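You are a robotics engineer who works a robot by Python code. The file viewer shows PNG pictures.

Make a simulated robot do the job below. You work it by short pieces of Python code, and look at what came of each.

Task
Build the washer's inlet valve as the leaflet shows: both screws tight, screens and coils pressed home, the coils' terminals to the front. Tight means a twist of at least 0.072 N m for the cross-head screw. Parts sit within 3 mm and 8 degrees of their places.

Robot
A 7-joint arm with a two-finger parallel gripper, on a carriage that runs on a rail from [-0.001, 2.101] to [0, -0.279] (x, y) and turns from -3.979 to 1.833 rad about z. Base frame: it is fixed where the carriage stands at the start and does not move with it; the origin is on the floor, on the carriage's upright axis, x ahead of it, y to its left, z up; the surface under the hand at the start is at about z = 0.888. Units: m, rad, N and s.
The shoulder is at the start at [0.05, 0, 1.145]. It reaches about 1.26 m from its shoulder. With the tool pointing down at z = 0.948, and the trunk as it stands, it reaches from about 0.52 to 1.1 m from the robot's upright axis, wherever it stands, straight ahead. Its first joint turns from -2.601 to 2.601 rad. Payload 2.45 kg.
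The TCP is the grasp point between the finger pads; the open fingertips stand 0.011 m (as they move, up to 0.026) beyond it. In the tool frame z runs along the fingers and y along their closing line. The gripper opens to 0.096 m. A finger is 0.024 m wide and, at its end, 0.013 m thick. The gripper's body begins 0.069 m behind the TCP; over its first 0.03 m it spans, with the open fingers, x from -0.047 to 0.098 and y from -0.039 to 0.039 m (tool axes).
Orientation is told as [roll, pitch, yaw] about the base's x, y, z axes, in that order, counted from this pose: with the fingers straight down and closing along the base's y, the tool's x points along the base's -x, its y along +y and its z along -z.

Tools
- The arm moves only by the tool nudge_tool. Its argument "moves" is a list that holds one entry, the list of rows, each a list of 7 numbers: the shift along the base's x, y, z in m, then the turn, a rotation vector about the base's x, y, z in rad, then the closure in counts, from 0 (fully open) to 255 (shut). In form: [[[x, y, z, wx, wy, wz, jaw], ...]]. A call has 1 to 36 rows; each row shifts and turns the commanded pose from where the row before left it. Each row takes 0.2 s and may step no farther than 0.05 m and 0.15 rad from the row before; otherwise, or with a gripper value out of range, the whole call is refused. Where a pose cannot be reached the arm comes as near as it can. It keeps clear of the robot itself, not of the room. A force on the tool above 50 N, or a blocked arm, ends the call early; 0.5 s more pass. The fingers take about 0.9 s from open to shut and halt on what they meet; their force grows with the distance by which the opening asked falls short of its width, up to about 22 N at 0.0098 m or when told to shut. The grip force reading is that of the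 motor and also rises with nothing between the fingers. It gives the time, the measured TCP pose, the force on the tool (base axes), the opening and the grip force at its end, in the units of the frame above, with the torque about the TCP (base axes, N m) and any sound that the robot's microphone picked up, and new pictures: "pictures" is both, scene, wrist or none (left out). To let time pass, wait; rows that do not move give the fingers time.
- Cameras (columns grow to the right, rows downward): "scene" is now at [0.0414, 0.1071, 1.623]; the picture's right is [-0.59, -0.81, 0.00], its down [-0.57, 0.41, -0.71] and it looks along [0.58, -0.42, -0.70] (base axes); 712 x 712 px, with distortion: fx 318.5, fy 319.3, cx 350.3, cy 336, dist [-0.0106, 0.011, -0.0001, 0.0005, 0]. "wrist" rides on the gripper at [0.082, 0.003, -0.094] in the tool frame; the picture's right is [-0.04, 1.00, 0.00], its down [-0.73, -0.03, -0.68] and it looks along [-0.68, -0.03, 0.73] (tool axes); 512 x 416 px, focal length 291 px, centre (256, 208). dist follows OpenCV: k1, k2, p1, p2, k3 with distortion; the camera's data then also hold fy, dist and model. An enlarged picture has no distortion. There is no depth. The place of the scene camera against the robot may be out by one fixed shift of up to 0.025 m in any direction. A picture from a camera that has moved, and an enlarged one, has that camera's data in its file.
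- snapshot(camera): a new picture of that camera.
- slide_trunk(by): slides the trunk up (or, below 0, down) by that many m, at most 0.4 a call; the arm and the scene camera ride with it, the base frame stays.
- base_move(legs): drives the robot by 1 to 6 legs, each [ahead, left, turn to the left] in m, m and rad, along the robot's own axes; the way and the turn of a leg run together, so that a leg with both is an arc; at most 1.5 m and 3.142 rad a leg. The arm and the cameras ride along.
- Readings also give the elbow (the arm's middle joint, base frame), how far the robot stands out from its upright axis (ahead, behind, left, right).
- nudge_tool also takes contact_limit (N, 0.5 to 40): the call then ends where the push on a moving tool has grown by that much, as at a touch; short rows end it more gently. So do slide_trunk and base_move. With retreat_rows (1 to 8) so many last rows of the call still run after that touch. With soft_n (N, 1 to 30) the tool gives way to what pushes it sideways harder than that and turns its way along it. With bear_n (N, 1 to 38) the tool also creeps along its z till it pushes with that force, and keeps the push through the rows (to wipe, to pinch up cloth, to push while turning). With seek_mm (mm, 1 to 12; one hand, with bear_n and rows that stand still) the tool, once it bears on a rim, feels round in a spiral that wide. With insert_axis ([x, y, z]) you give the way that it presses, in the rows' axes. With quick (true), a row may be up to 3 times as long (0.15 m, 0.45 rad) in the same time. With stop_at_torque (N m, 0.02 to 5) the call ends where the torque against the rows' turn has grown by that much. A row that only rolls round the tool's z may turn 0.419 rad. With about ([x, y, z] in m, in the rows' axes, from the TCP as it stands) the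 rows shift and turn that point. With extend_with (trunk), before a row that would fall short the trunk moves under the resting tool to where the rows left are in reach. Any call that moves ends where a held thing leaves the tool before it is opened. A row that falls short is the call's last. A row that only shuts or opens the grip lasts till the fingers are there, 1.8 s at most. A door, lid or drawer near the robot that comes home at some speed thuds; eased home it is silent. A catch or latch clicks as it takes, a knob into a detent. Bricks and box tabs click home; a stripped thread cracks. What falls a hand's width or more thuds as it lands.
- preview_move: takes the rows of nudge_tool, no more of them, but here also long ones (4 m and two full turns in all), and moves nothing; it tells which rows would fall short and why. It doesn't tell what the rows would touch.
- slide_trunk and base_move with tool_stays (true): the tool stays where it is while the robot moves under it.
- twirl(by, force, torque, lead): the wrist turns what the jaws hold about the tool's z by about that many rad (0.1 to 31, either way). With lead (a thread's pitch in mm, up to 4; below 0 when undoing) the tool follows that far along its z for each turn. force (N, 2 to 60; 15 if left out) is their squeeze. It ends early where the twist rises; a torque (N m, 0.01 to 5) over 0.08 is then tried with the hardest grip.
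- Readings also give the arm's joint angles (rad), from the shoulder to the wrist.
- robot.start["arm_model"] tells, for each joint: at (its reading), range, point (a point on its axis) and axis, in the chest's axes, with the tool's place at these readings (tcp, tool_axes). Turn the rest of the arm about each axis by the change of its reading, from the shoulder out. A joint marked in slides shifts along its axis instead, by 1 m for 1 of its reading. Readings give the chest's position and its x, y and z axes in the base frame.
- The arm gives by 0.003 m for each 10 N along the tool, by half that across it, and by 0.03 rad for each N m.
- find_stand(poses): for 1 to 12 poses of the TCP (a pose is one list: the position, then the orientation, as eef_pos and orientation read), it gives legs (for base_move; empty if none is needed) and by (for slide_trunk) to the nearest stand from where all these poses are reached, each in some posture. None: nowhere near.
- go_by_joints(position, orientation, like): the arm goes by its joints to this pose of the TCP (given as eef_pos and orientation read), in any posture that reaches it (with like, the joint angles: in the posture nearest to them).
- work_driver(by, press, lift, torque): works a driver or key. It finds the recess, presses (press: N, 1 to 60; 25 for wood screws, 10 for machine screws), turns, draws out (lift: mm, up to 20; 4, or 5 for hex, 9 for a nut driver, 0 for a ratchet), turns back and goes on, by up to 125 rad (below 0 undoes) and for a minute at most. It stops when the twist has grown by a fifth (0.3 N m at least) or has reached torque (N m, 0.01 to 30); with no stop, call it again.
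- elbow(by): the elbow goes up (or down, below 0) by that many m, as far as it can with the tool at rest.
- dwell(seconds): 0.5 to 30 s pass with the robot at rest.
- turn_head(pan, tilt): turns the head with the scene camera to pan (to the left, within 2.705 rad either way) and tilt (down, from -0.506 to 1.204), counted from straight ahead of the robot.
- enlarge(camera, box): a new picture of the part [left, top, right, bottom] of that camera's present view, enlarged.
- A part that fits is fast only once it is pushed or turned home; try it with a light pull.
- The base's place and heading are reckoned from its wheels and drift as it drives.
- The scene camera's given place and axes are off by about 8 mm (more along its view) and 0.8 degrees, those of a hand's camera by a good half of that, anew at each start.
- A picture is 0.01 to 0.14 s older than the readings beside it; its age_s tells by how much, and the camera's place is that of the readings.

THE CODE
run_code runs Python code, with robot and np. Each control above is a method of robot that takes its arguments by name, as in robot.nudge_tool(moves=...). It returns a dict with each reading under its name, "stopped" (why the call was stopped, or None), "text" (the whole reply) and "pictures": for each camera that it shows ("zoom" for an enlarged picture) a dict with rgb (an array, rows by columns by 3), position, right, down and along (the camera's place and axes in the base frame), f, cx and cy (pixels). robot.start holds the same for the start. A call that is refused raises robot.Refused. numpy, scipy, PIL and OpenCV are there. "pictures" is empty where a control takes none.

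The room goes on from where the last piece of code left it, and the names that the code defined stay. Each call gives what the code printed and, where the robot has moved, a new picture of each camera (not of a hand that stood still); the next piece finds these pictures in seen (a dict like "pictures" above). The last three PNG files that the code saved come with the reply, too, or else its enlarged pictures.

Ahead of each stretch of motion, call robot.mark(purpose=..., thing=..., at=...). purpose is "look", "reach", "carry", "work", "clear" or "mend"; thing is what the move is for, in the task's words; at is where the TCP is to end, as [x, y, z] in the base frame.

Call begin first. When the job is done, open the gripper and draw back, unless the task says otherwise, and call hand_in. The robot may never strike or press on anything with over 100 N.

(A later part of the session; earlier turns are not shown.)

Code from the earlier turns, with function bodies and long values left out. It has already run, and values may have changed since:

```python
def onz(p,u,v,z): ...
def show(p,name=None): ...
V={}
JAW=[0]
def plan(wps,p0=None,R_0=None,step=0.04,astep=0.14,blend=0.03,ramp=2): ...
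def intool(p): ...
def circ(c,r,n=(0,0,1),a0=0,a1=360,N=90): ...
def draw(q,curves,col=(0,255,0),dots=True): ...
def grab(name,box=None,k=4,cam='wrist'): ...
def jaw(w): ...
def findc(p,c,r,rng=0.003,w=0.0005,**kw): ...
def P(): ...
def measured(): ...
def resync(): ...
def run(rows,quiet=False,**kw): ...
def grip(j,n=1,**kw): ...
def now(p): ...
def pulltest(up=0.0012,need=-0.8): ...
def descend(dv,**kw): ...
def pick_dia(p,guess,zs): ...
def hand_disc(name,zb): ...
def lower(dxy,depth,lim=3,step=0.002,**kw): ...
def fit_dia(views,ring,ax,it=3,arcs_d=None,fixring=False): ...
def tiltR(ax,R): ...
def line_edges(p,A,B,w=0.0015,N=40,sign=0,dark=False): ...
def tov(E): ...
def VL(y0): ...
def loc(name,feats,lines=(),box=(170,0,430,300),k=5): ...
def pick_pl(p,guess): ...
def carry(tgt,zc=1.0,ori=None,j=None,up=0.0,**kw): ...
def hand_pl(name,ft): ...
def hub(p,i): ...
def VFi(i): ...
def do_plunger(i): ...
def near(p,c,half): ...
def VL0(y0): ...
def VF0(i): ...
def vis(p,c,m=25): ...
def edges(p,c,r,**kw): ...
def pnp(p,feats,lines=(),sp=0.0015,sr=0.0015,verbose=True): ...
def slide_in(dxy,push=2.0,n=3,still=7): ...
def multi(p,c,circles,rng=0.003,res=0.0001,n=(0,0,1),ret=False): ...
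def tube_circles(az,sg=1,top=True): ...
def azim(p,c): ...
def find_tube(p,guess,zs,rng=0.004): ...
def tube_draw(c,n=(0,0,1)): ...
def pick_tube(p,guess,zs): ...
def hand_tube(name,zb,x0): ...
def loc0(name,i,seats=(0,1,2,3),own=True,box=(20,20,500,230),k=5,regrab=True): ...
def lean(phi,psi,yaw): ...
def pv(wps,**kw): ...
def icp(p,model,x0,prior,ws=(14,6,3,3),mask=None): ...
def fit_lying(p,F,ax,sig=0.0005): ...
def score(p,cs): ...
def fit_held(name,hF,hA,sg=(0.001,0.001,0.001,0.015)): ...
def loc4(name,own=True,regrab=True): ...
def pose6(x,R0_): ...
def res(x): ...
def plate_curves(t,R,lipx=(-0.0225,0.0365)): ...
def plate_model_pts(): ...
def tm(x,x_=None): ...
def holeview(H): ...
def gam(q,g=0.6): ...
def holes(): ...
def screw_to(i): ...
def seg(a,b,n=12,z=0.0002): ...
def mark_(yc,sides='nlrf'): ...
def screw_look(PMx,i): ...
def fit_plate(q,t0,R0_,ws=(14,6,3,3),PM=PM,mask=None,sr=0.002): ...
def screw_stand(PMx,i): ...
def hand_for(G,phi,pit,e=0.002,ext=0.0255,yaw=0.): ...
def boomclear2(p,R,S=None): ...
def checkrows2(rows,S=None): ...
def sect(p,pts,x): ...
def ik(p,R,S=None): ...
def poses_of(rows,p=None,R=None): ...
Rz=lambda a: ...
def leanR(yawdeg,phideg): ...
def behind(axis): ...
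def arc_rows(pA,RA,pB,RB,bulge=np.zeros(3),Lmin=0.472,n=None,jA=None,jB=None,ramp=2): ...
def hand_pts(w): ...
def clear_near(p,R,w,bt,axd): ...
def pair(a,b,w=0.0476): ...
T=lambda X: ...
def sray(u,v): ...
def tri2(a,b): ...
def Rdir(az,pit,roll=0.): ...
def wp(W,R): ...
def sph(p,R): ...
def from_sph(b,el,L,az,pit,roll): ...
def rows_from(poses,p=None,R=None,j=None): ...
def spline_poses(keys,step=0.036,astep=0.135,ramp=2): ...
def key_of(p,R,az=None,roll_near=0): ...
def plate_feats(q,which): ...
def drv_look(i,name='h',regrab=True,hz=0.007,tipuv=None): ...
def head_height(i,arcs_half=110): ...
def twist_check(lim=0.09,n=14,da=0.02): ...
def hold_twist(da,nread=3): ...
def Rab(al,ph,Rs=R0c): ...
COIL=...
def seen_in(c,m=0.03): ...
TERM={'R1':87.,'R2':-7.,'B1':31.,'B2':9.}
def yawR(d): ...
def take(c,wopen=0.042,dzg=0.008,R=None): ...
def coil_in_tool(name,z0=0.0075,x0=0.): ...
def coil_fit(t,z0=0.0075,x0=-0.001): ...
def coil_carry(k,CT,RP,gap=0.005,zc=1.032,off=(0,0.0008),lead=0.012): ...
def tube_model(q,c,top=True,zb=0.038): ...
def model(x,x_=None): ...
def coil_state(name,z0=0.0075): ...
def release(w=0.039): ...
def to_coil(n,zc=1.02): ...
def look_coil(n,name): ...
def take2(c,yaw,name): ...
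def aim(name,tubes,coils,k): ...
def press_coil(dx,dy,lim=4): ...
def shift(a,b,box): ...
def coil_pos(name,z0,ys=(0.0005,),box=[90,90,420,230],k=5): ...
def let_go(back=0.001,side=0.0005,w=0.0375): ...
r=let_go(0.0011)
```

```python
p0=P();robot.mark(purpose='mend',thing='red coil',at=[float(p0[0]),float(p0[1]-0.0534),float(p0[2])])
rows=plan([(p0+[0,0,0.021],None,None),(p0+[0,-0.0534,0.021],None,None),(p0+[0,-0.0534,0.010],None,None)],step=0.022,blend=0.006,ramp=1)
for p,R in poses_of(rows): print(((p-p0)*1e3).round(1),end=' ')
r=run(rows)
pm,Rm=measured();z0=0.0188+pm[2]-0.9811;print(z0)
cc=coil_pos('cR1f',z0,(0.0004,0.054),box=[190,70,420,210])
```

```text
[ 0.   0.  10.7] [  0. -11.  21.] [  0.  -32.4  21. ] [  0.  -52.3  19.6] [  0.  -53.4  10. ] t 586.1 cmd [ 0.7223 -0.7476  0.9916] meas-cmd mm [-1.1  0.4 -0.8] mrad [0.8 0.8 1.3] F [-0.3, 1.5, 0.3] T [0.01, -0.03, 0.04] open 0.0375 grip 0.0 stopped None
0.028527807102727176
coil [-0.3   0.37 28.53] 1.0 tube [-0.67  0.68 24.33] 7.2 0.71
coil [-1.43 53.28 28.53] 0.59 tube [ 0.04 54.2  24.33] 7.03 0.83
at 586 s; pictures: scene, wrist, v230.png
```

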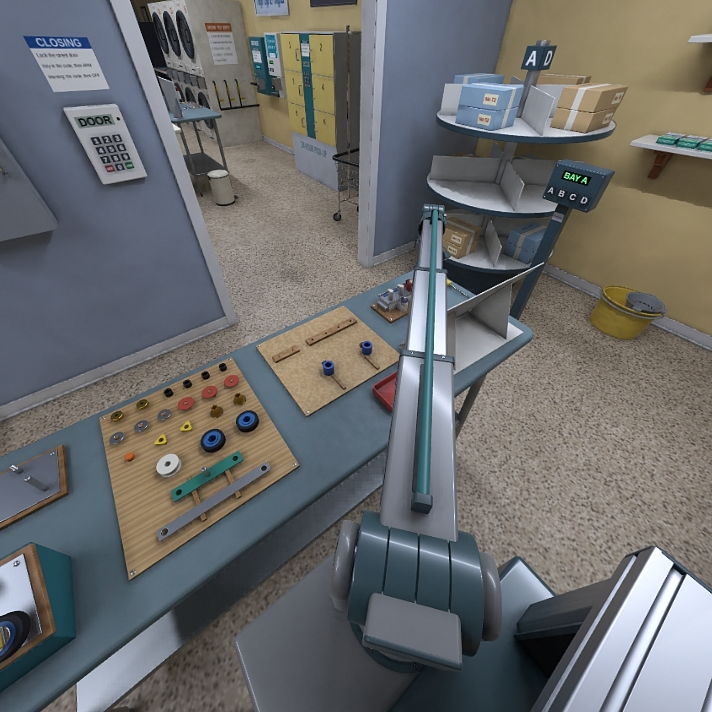

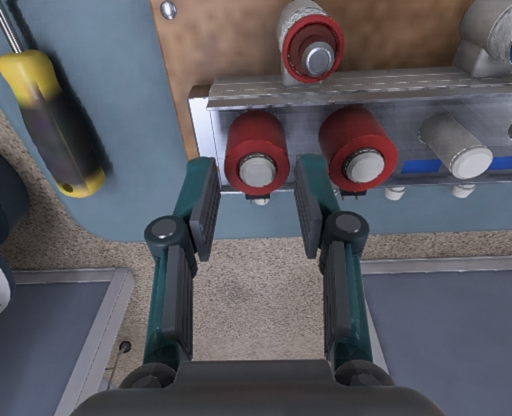

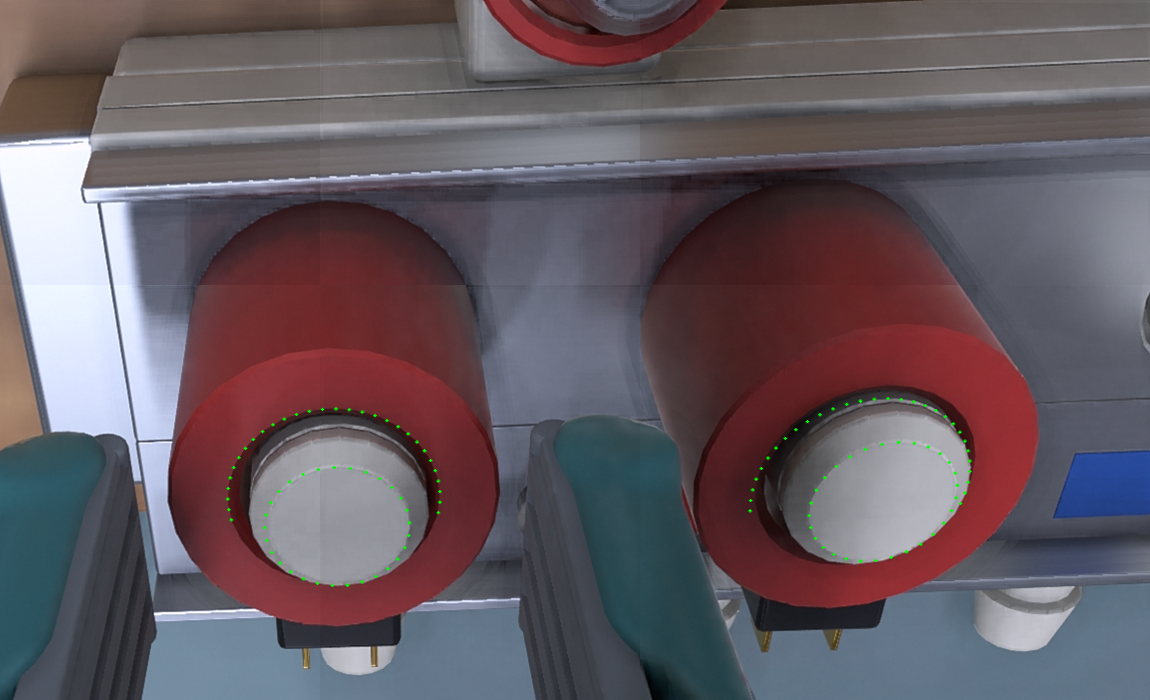

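```python
r=lower((0,0),0.0100,lim=2,step=0.0034)
cc=coil_pos('cR1g',0.0185,(0.0004,),box=[190,90,330,230])
assert not r['stopped'] and abs(cc[0][1]-0.0004)<0.0008
r=grip(jaw(0.029))
print(pulltest(0.0015,need=-2.3))
cc=coil_pos('cR1h',0.0185,(0.0004,),box=[190,90,330,230])
```

```text
t 587.1 cmd [ 0.7223 -0.7476  0.9816] meas-cmd mm [-1.3 -0.2 -1. ] mrad [0.5 1.3 0.8] F [0.9, 0.0, 0.5] T [-0.03, -0.01, -0.01] open 0.0375 grip 0.0 stopped None
coil [ 0.29  0.38 18.5 ] 0.97 tube [ 0.    0.83 14.3 ] 7.06 0.83
t 587.8 cmd [ 0.7223 -0.7476  0.9816] meas-cmd mm [-1.3 -0.2 -1.1] mrad [0.5 1.2 0.8] F [0.5, 1.1, -0.7] T [-0.01, -0.01, 0.0] open 0.0338 grip 11.3 stopped None
   mean force: [-0.21, -0.27, -0.25]
t 588.9 cmd [ 0.7223 -0.7476  0.9831] meas-cmd mm [-1.2  0.1 -1.8] mrad [2.6 1.8 0.2] F [1.4, 0.8, -0.4] T [0.02, 0.01, 0.0] open 0.0338 grip 11.0 stopped None
   mean force: [0.51, 0.64, -0.31]
pull -0.31 rise 0.0007491417118835608
False
coil [ 0.2   0.39 18.5 ] 1.0 tube [ 0.66 -0.   14.3 ] 7.01 0.77
at 589 s; pictures: scene, wrist, v231.png, v232.png
```

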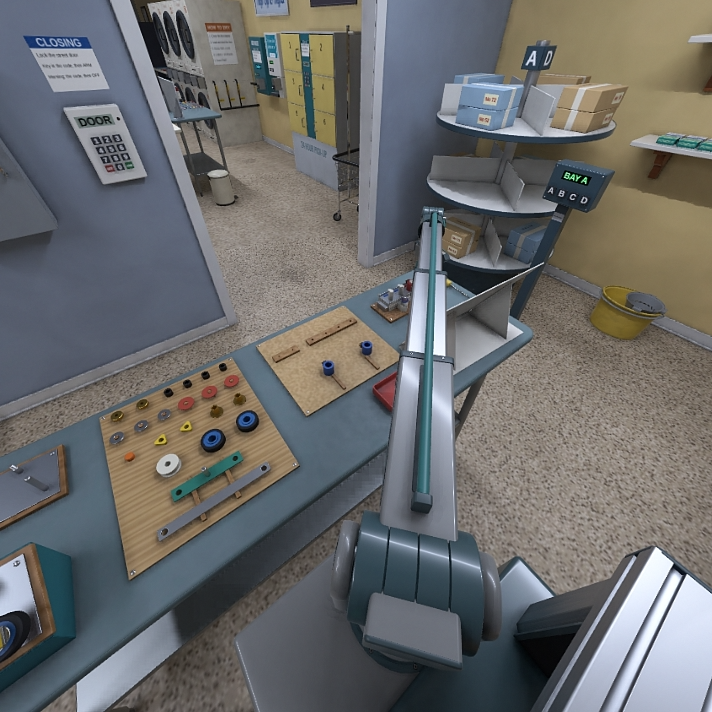

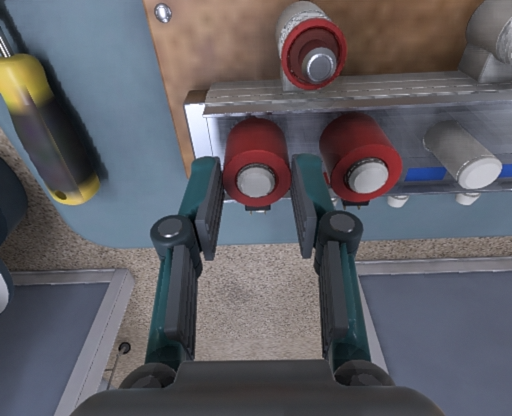

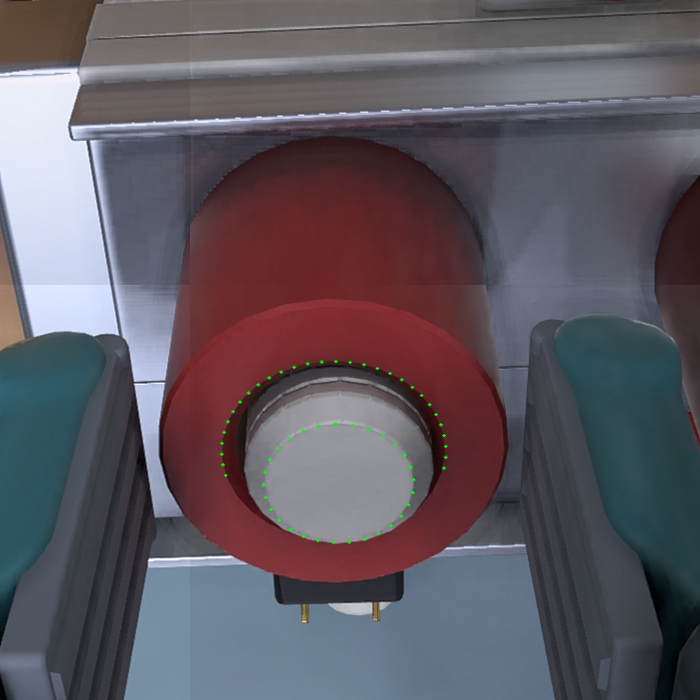

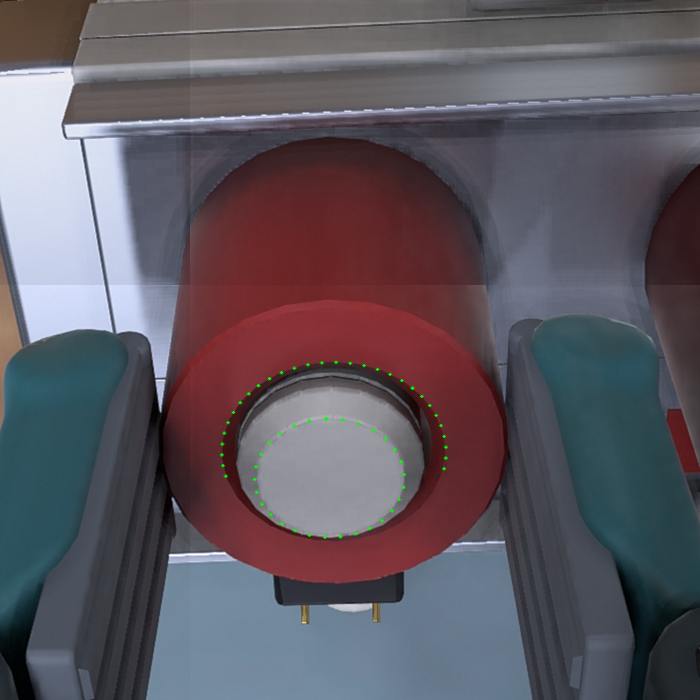

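```python
r=run([[0,0,0.003,0,0,0,255.],[0,0,0.004,0,0,0,255.],[0,0,0.003,0,0,0,255.]])
r=run([[0,0,-0.003,0,0,0,255.]]*2+[[0,0,-0.002,0,0,0,255.]]*5,contact_limit=4)
cc=coil_pos('cR1i',0.0185,(0.0004,),box=[190,90,420,230])
```

```text
t 589.9 cmd [ 0.7223 -0.7476  0.9931] meas-cmd mm [-0.8 -0.  -1.2] mrad [ 2.1 -0.7  1.7] F [-0.1, -0.7, -0.4] T [-0.03, 0.01, -0.03] open 0.0338 grip 21.4 stopped None
t 591.8 cmd [ 0.7215 -0.7459  0.9813] meas-cmd mm [0. 0. 0.] mrad [0. 0. 0.] F [0.5, 1.9, -1.2] T [0.02, -0.04, 0.01] open 0.0338 grip 21.5 stopped stopped in row 7: the force on the tool changed by as much as was asked; the commanded pose now lies on the row's line, as far along as the tool got
   heard: snap | stopped in row 7: the force on the tool changed by as much as was asked; the commanded pose now lies on the row's line, as far along as the tool got
coil [ 0.19  0.39 18.5 ] 1.0 tube [ 0.18 -0.24 14.3 ] 7.04 0.75
at 592 s; pictures: scene, wrist, v233.png
```

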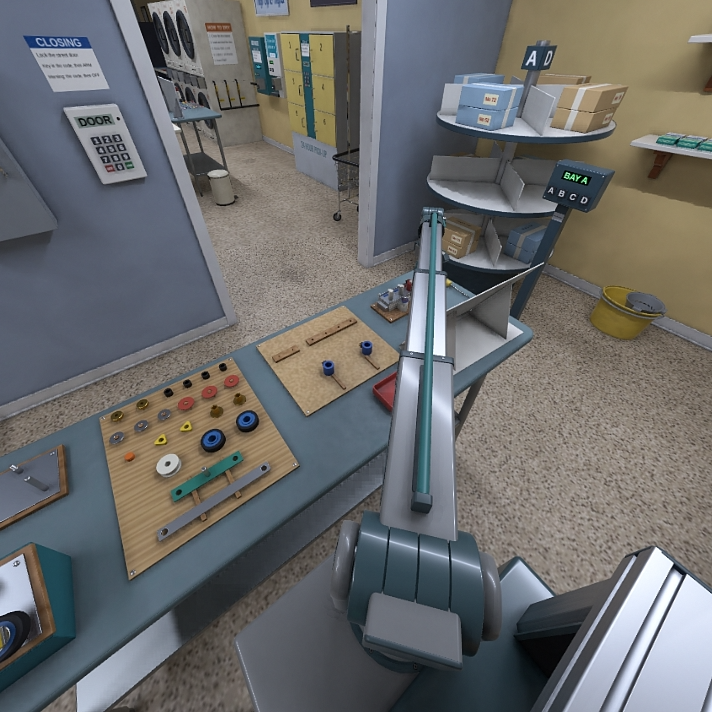

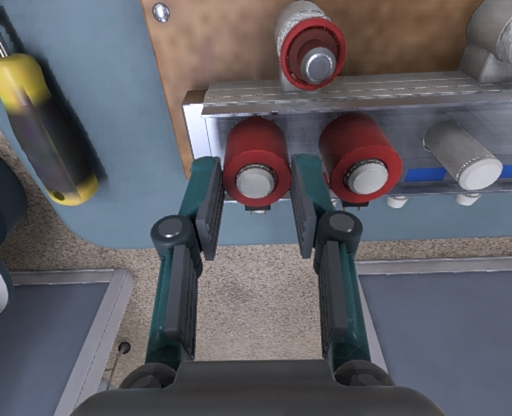

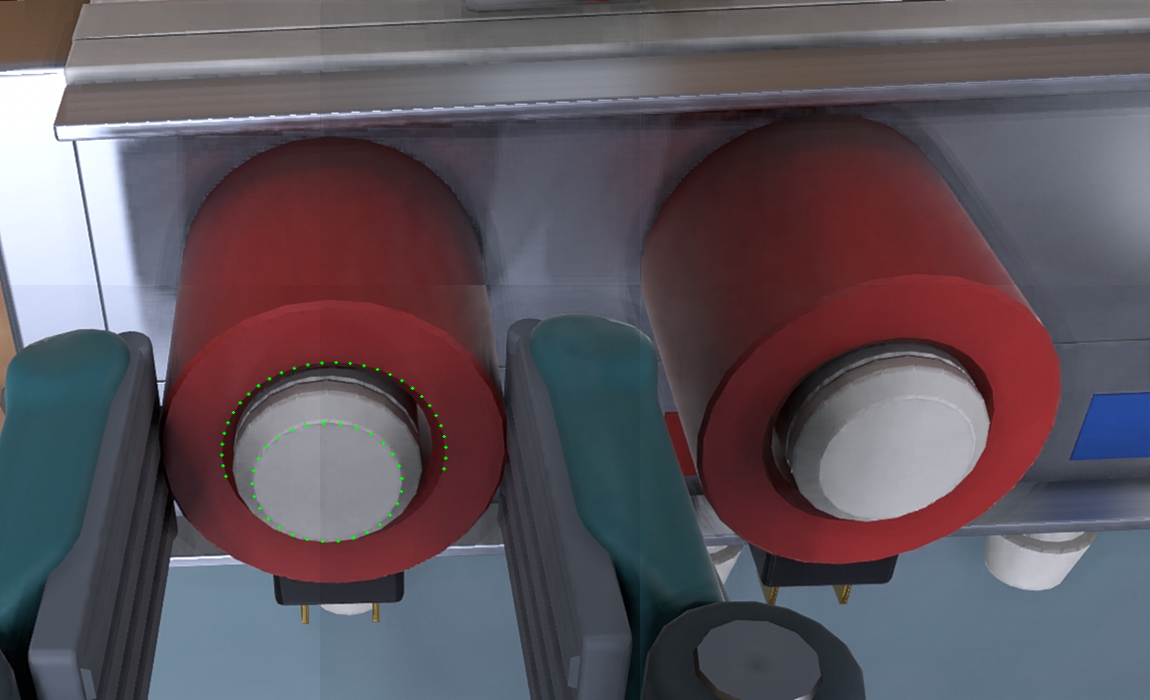

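```python
JAW[0]=float(jaw(0.029))
ok=pulltest(0.0011,need=-1.5);print(ok)
if ok:
    robot.mark(purpose='clear',thing='red coil',at=[float(P()[0]),float(P()[1]),1.02])
    r=let_go(0.0009)
    cc=coil_pos('cR1j',0.0188,(0.0004,0.0524),box=[190,90,420,230])
```

```text
t 593.0 cmd [ 0.7215 -0.7459  0.9824] meas-cmd mm [ 0.  -0.  -1.1] mrad [ 0.1 -0.1  0. ] F [1.3, 2.8, -4.6] T [-0.01, -0.04, -0.02] open 0.0338 grip 10.1 stopped None
   mean force: [0.98, 2.81, -4.36]
pull -4.36 rise -4.003738328217654e-05
True
t 593.9 cmd [ 0.7215 -0.7459  0.9815] meas-cmd mm [-0.5 -1.7  0.1] mrad [-7.4  5.9 -0.3] F [-0.1, -0.3, 0.3] T [-0.02, 0.03, 0.01] open 0.0377 grip 0.0 stopped None
coil [ 0.01  1.66 18.8 ] 0.88 tube [-0.1   0.97 14.6 ] 7.06 0.78
coil [-1.23 52.72 18.8 ] 0.56 tube [ 0.4  53.57 14.6 ] 6.97 0.83
at 594 s; pictures: scene, wrist, v234.png
```

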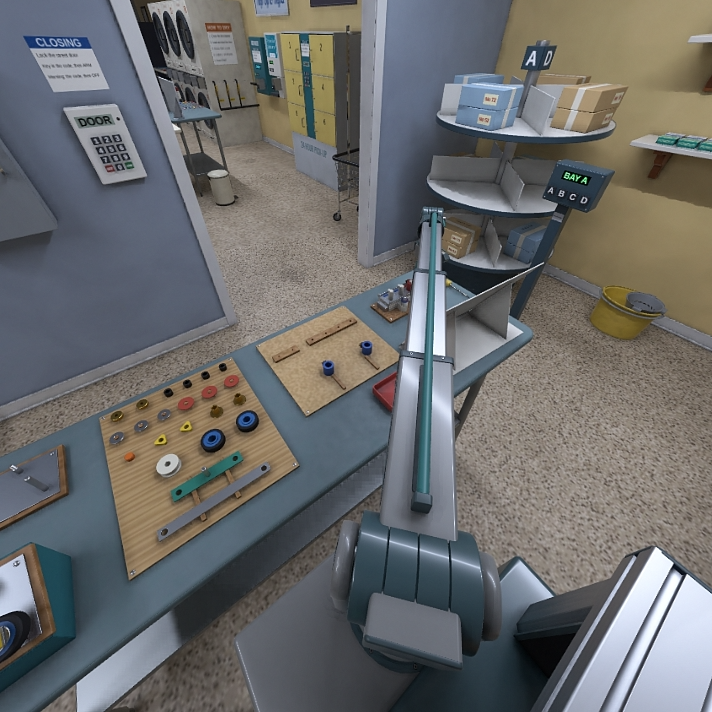

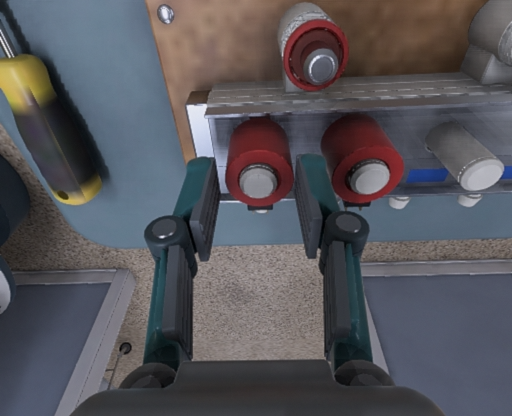

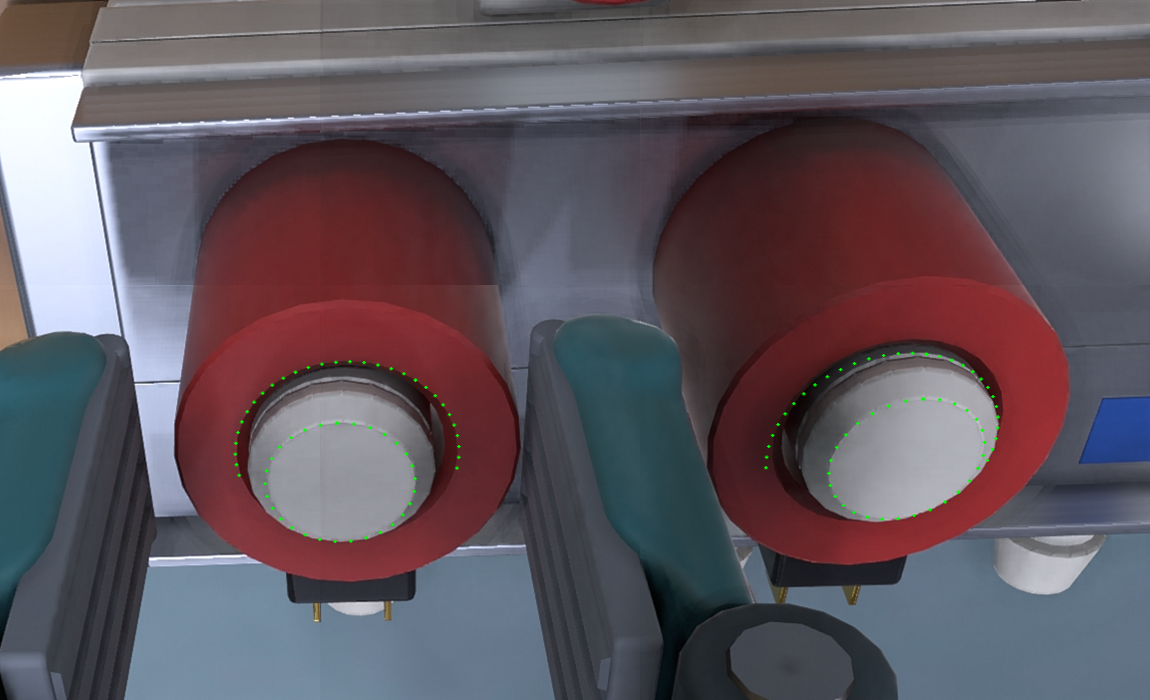

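```python
def to_coil(n,zc=1.02,dy=0.0):
    p0=P();hv=COIL[n]+[0,0,0.045];Ry=yawR(TERM[n])
    pre=[[0,dy,0.005,0,0,0,JAW[0]],[0,0,0.011,0,0,0,JAW[0]]];p1=p0+[0,dy,0.016]
    return pre+plan([((p1[0],p1[1],zc),None,None),((hv[0],hv[1],zc-0.005),Ry,jaw(0.052)),(hv,Ry,None)],p0=p1,blend=0.022,step=0.04,ramp=1)
rows=to_coil('B1',dy=0.0005);cl=checkrows2(rows);print(cl,len(rows));assert cl[0]>0.005
for p,R in poses_of(rows)[:5]: print(p.round(4))
robot.mark(purpose='reach',thing='blue coil',at=[float(x) for x in COIL['B1']+[0,0,0.0185]])
r=run(rows)
q,c=look_coil('B1','cB1')
```

```text
(np.float64(0.0284), np.float64(1.0042), np.float64(0.6546)) 15
[ 0.7215 -0.7454  0.9865]
[ 0.7215 -0.7454  0.9975]
[ 0.7211 -0.7442  1.0156]
[ 0.7095 -0.7117  1.0195]
[ 0.6965 -0.6751  1.0191]
t 597.4 cmd [ 0.5888 -0.3718  0.9678] meas-cmd mm [-0.2 -2.3 -0.4] mrad [-2.4  1.8 -0.6] F [0.4, -0.2, -0.8] T [0.03, 0.0, -0.01] open 0.0515 grip 0.1 stopped None
[ 0.5883 -0.3715  0.9228] 0.010702265348916622 1.0 [ 0.588  -0.3716  0.9228] 0.016779955680618887 1.0 [ 0.5886 -0.3741  0.9674]
at 597 s; pictures: scene, wrist, v235.png
```

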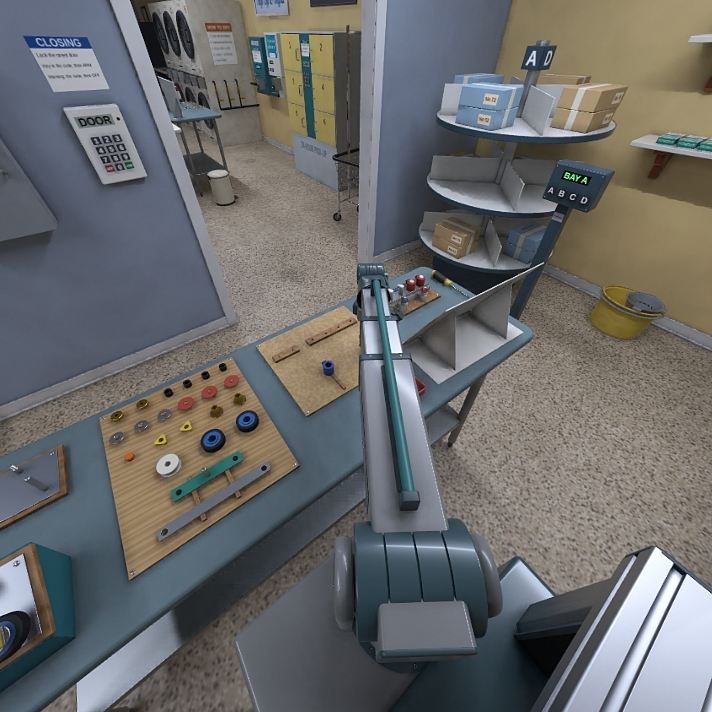

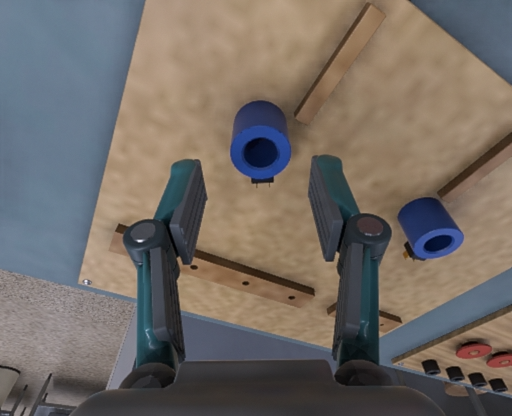

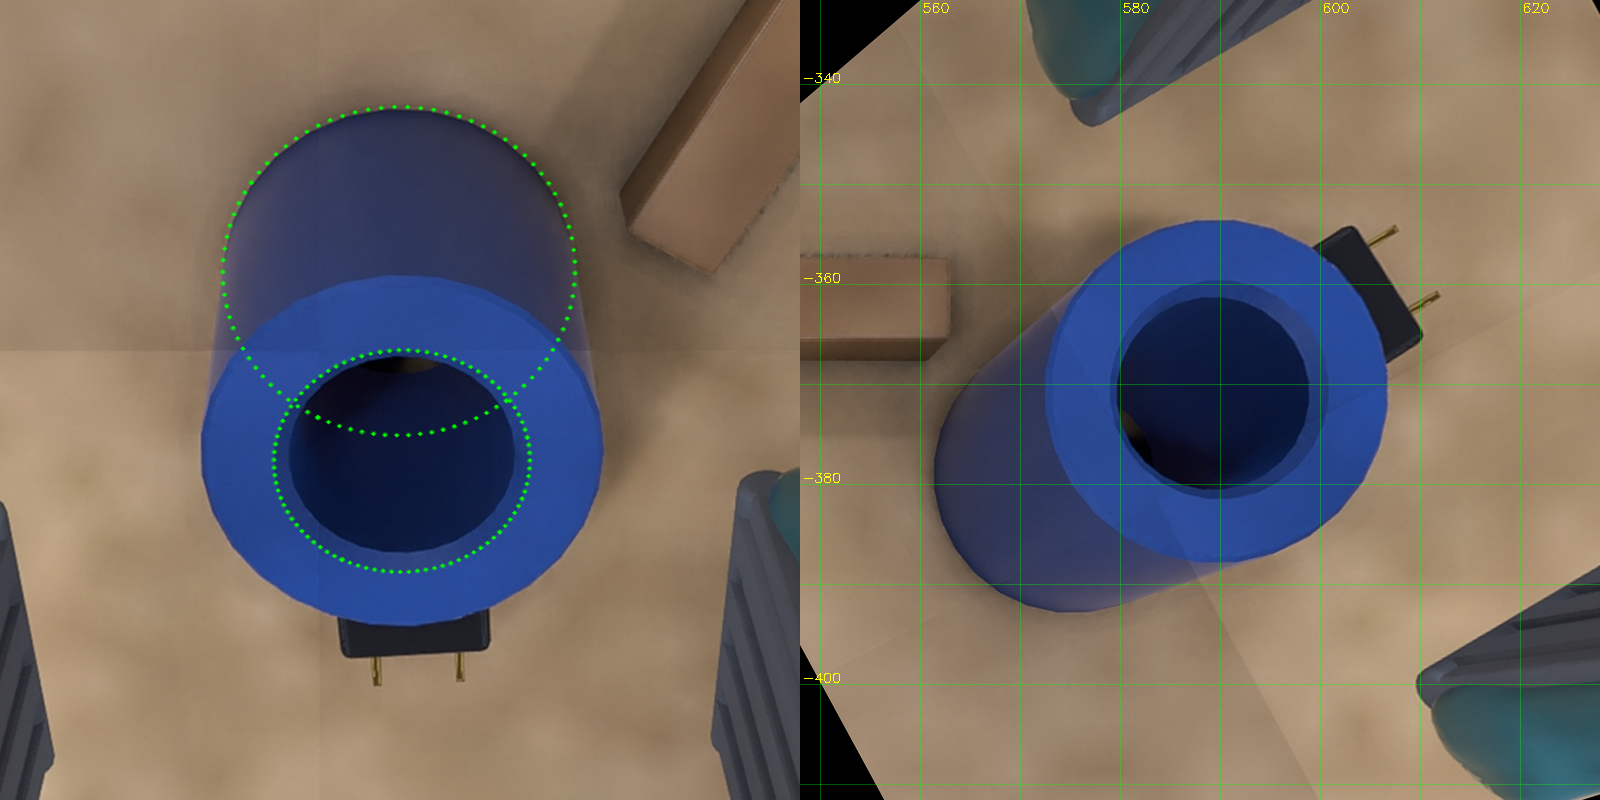

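```python
resync()
def take2(c,yaw,name,dzg=0.0185):
    r=take(c,R=yawR(yaw),dzg=dzg)
    q=now(grab(name,[190,100,330,240],5));ci,ri,qi=findc(q,c,0.01075,rng=0.003,w=0.0005);pm,Rm=measured();d=Rm.T@(ci-pm);print('in tool',(d*1e3).round(2),qi)
    assert abs(d[1]-0.0004)<0.0012 and abs(d[0])<0.003 and not r['stopped'] and abs(d[2]-dzg)<0.0012
    grip(255);grab(name+'g',[150,90,370,250],5);t=intool(V[name+'g']);pm,Rm=measured();z0=(Rm.T@(ci-pm))[2]
    ci,cf,cb=coil_fit(t,z0,d[0])
    show(draw(t,[circ(ci,0.01073),circ(cf,0.017,a0=125,a1=235,N=30),circ(cb,0.017,a0=-70,a1=70,N=40)]))
    return t,ci,cb
t,ci,cb=take2(c,31.,'cB1b')
```

```text
t 598.7 cmd [ 0.5885 -0.3718  0.9413] meas-cmd mm [0.4 0.1 0.9] mrad [-2.3  0.1  0.1] F [0.1, 0.5, 0.1] T [0.01, 0.07, 0.0] open 0.0415 grip 0.0 stopped None
target [ 0.5885 -0.3718  0.9413] err mm [0.43 0.09 0.94]
in tool [-0.35  0.29 19.44] 0.6833333333333333
t 599.5 cmd [ 0.5885 -0.3718  0.9413] meas-cmd mm [ 0.7 -0.2  0.7] mrad [-2.3 -0.   0. ] F [0.5, -0.5, -0.2] T [0.0, 0.02, -0.02] open 0.034 grip 22.2 stopped None
   mean force: [0.3, -0.09, 0.22]
inner [-0.3   0.26 19.24] 10.51 0.74 far [ 0.12  0.32 19.74] 1.0 bottom [-0.19  0.36 52.74] 1.0
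at 600 s; pictures: scene, wrist, v236.png
```

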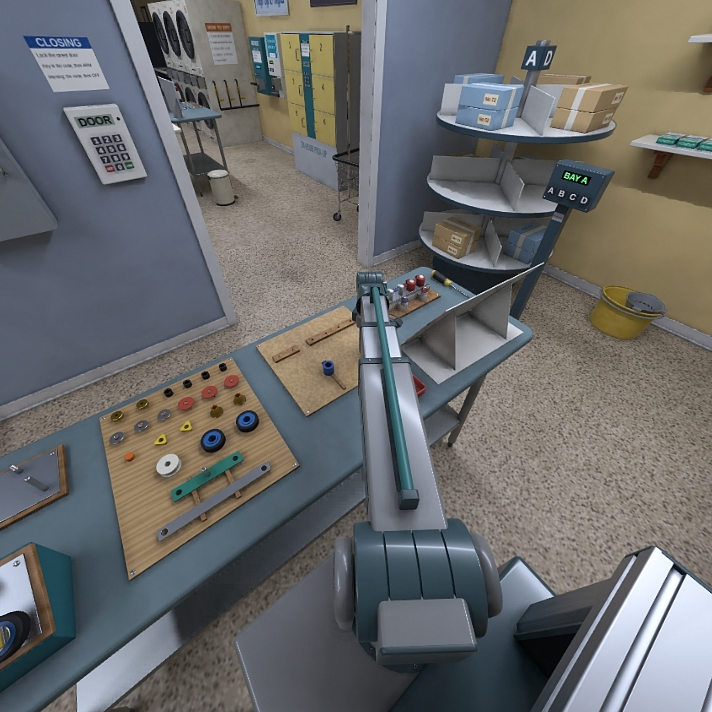

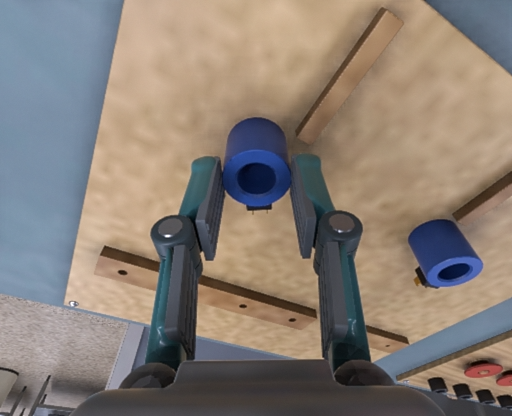

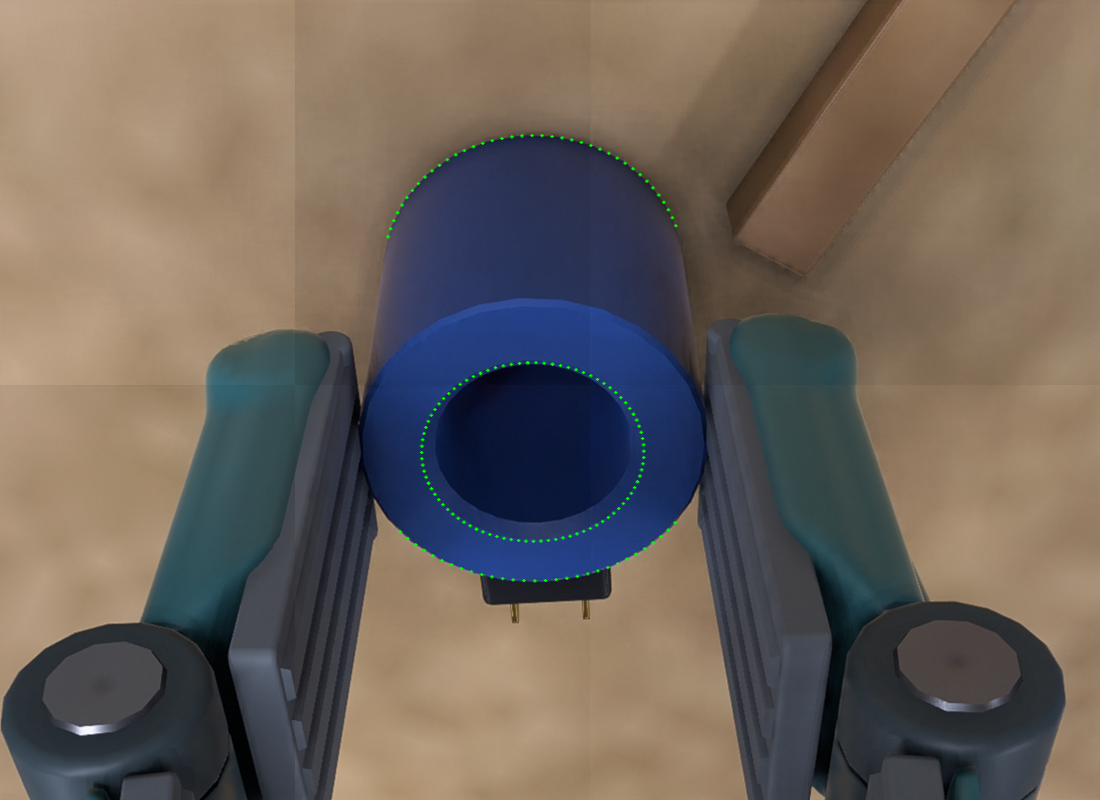

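```python
def term_angle(t,c,uv,dzb=0.006):
    pts=np.array([onz(t,u,v,c[2]+dzb) for u,v in uv]);m=pts.mean(0)-c
    return np.degrees(np.arctan2(m[1],-m[0])),m*1e3
print(term_angle(intool(V['cR2bg']),np.array([-0.0001,0.00033,0.008]),[(503,643),(579,641)]))
print(term_angle(intool(V['cR1c']),np.array([-0.0016,0.00033,0.0075]),[(503,657),(579,655)]))
a,m=term_angle(t,np.array([0.,0.00033,0.0192]),[(515,621),(586,618)]);print(a,m)
CT=np.array([-0.0001,0.00033,0.0532]);RP2=yawR(-0.17-a)
tgt,rows=coil_carry(2,CT,RP2,off=(0.0010,0.0016),zc=1.042);cl=checkrows2(rows);assert cl[0]>0.005
for p,R in poses_of(rows): print((p+R@CT).round(3),end=' ')
assert abs(a)<4
robot.mark(purpose='carry',thing='blue coil',at=[float(tgt[0]),float(tgt[1]),0.9815])
r=run(rows)
d=aim('cB1d',[1],[-1,-2],2)
```

```text
(np.float64(-0.6291858732458004), array([-27.634 ,  -0.3035,   6.    ]))
(np.float64(-0.7603522554423777), array([-27.774 ,  -0.3686,   6.    ]))
1.6727553358808847 [-27.7324   0.8099   6.    ]
[ 0.588 -0.371  0.892] [ 0.589 -0.373  0.903] [ 0.59  -0.375  0.925] [ 0.593 -0.381  0.957] [ 0.601 -0.396  0.976] [ 0.613 -0.422  0.983] [ 0.628 -0.452  0.984] [ 0.643 -0.482  0.985] [ 0.658 -0.512  0.987] [ 0.673 -0.542  0.988] [ 0.687 -0.572  0.99 ] [ 0.702 -0.602  0.991] [ 0.717 -0.632  0.992] [ 0.722 -0.642  0.982] [ 0.722 -0.642  0.97 ] t 603.1 cmd [ 0.7217 -0.6424  1.0237] meas-cmd mm [-0.5 -0.   1.2] mrad [-4.9 -3.3  2.7] F [-0.1, -0.2, -0.2] T [0.04, 0.0, -0.02] open 0.034 grip 22.7 stopped None
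1 [ 0.7218 -0.5897  0.966 ] 7.39 0.67 -> target offset [ 0.3   0.68 -5.67]
-1 [ 0.7212 -0.6952  0.966 ] 7.33 0.78 -> target offset [-0.26 -0.86 -5.67]
-2 [ 0.7212 -0.7481  0.966 ] 7.16 0.97 -> target offset [-0.29 -1.66 -5.67]
coil [ 0.7215 -0.6424  0.9717] fit [ 0.7205 -0.6425  0.968   0.0037] 0.55 offset [-1.01 -0.13 -3.66]
at 603 s; pictures: scene, wrist, v237.png
```

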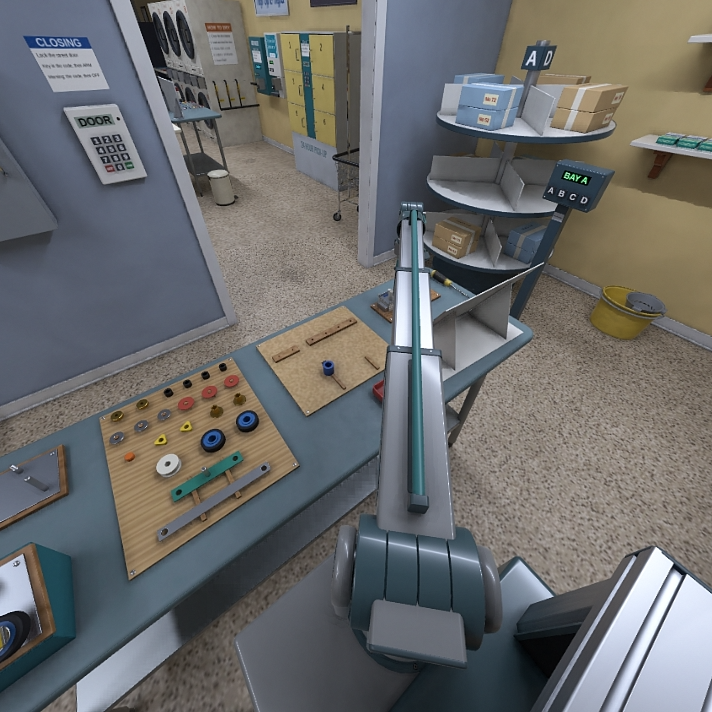

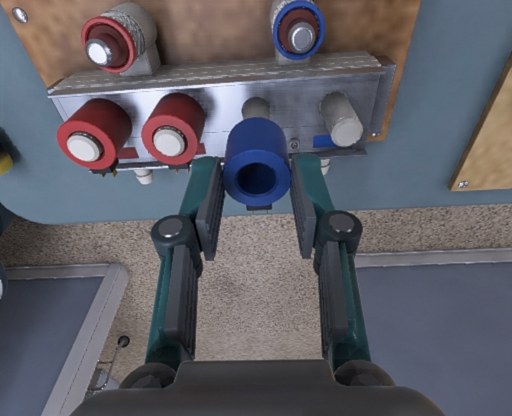

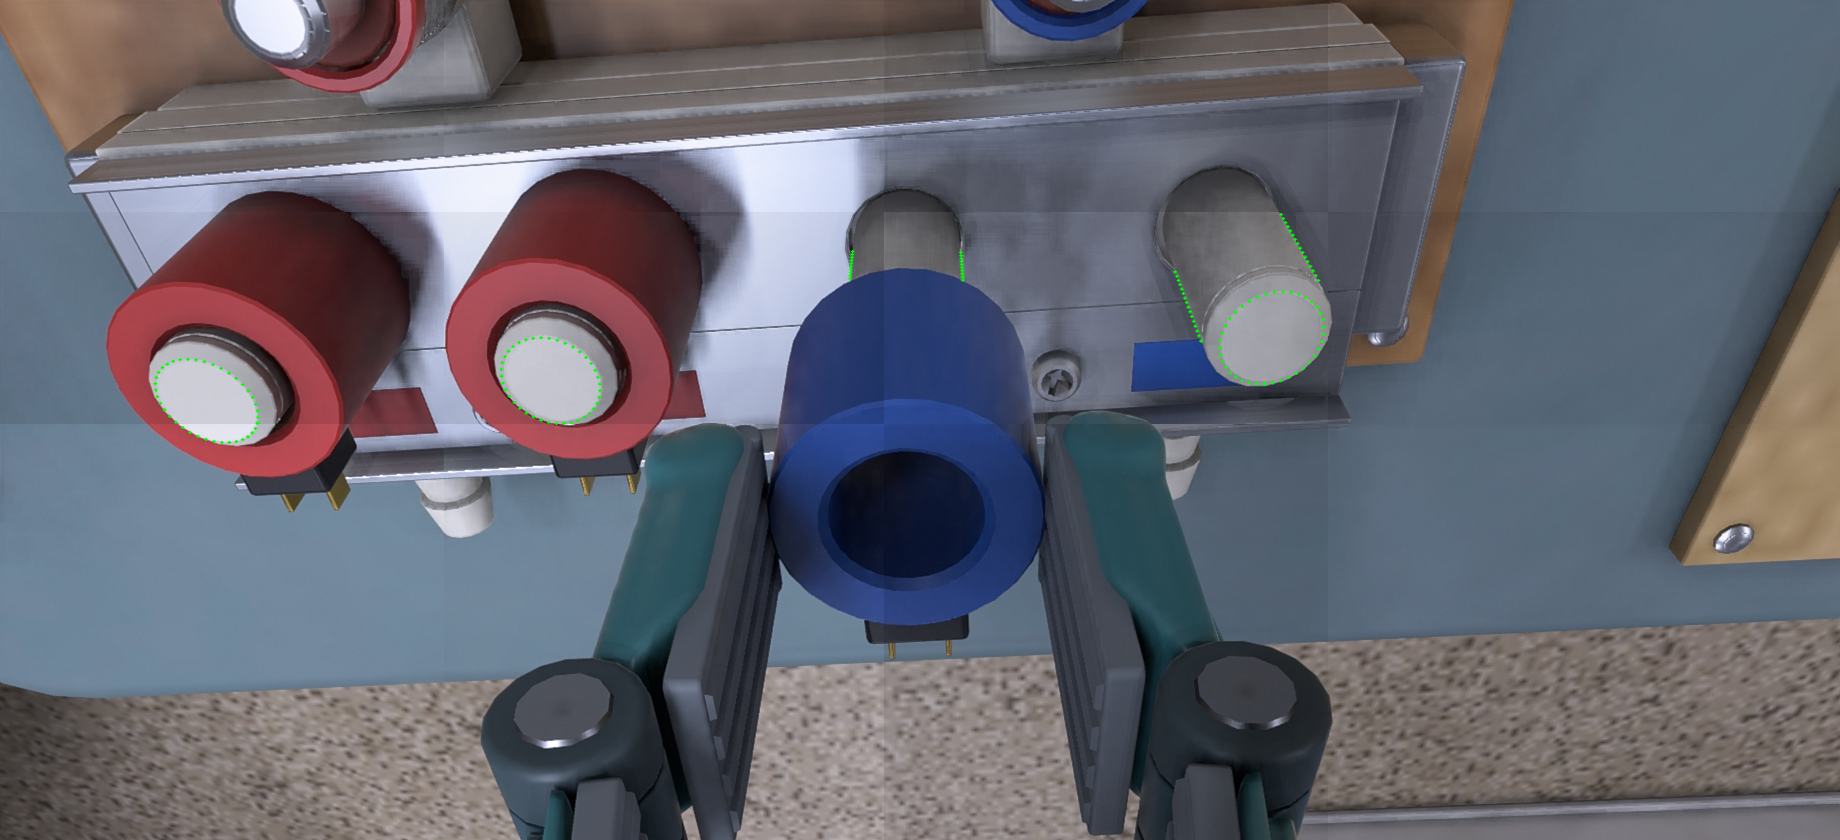

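```python
robot.mark(purpose='work',thing='blue coil',at=[0.7213,-0.6424,0.9815])
r=press_coil(-0.0002,-0.0001)
cc=coil_pos('cB1e',0.0192,(0.0004,-0.0516),box=[90,90,420,230])
```

```text
t 607.0 cmd [ 0.7209 -0.6424  0.9811] meas-cmd mm [0. 0. 0.] mrad [0. 0. 0.] F [-0.6, 0.1, -2.6] T [-0.02, -0.01, -0.01] open 0.034 grip 22.2 stopped stopped in row 17: the force on the tool changed by as much as was asked; the commanded pose now lies on the row's line, as far along as the tool got
   heard: snap | stopped in row 17: the force on the tool changed by as much as was asked; the commanded pose now lies on the row's line, as far along as the tool got
coil bottom [ 0.7211 -0.6423  0.9279]
coil [-0.12  0.29 19.2 ] 1.0 tube [-0.36  0.5  15.  ] 7.07 0.82
coil [ -1.45 -51.51  19.2 ] 0.96 tube [ -1.29 -51.67  15.  ] 7.05 0.94
at 607 s; pictures: scene, wrist, v238.png
```

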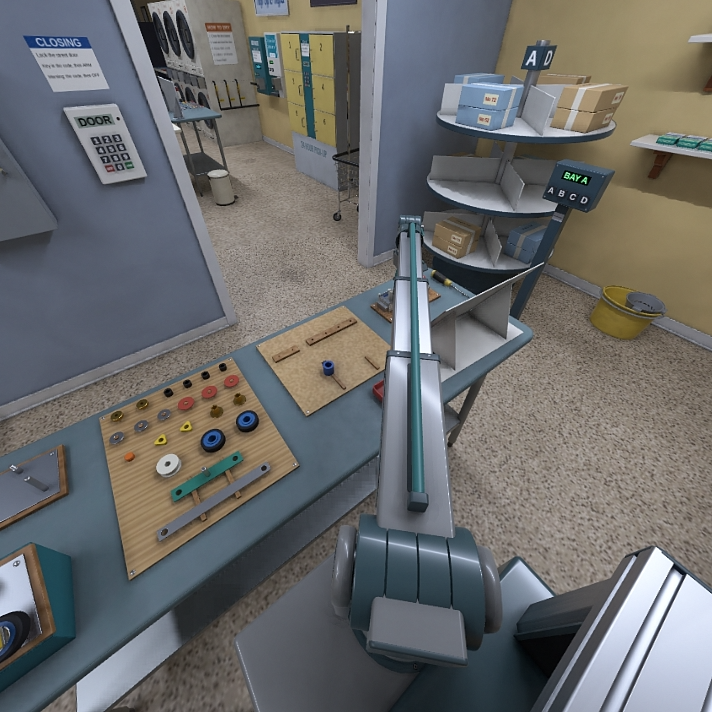

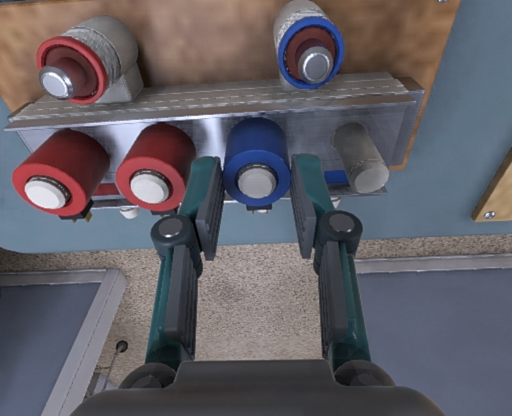

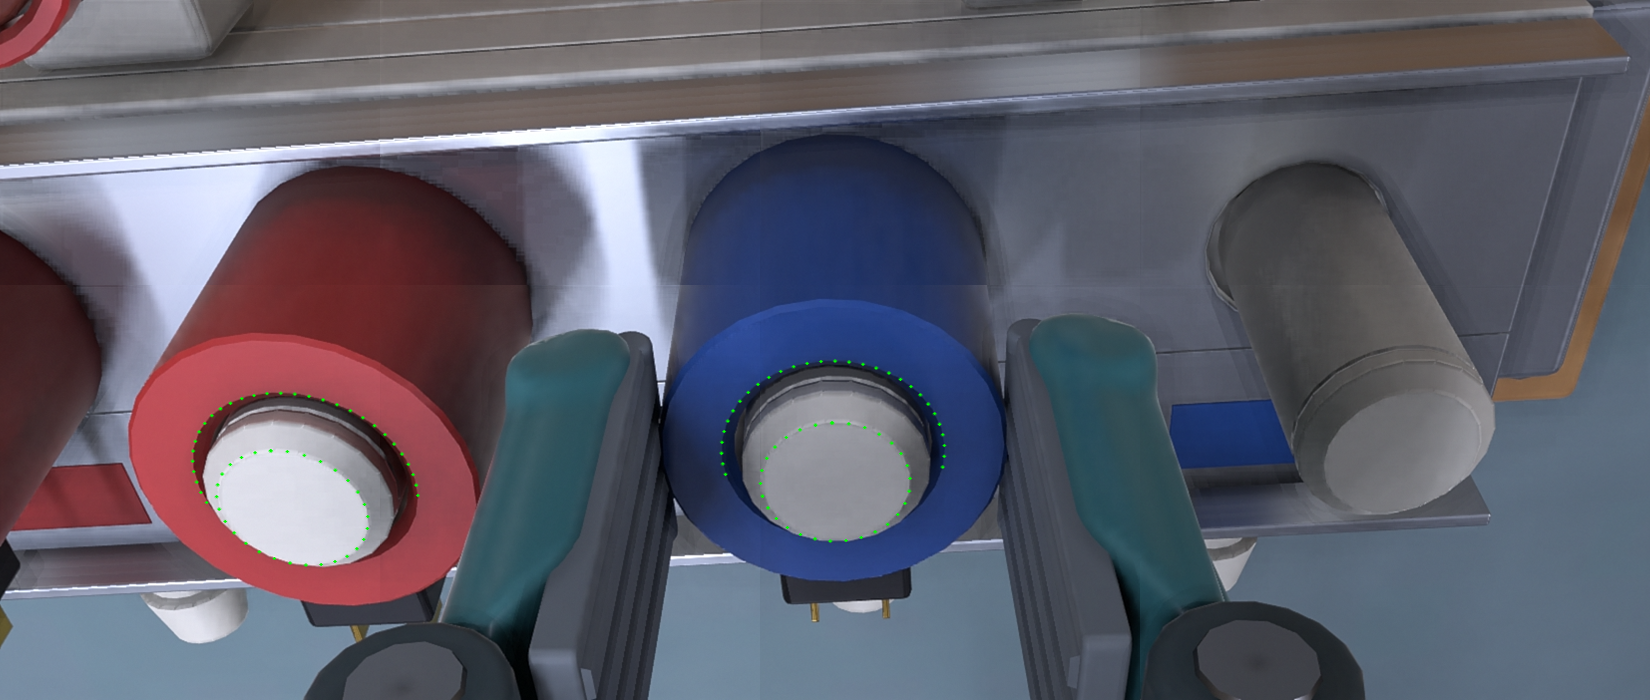

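```python
JAW[0]=float(jaw(0.029))
ok=pulltest(0.0005,need=-1.5);print(ok)
def let_go(back=0.001,side=0.0005,w=0.0375):
    return run([[0,side,-back,0,0,0,JAW[0]],[0,0,0,0,0,0,jaw(w)]])
if ok:
    robot.mark(purpose='clear',thing='blue coil',at=[float(P()[0]),float(P()[1]),1.02])
    r=let_go(0.0007,0.0005)
    cc=coil_pos('cB1f',0.0195,(0.0,-0.052),box=[90,90,420,230])
```

```text
t 608.2 cmd [ 0.7209 -0.6424  0.9816] meas-cmd mm [ 0.  -0.  -0.5] mrad [ 0.1  0.2 -0. ] F [-0.7, 0.5, -2.8] T [0.0, 0.01, 0.02] open 0.034 grip 9.6 stopped None
   mean force: [-0.4, 0.54, -2.5]
pull -2.5 rise -1.7881007779441127e-05
True
t 608.9 cmd [ 0.7209 -0.6419  0.9809] meas-cmd mm [ 1.5  0.5 -0.4] mrad [-0.2 -0.2 -0.8] F [0.2, 0.3, -0.7] T [-0.01, 0.0, -0.03] open 0.0376 grip 0.1 stopped None
coil [ 0.65 -0.47 19.5 ] 1.0 tube [ 0.38 -0.23 15.3 ] 7.07 0.75
coil [ -0.68 -52.28  19.5 ] 0.99 tube [ -0.51 -52.44  15.3 ] 7.06 0.95
at 609 s; pictures: scene, wrist, v239.png
```

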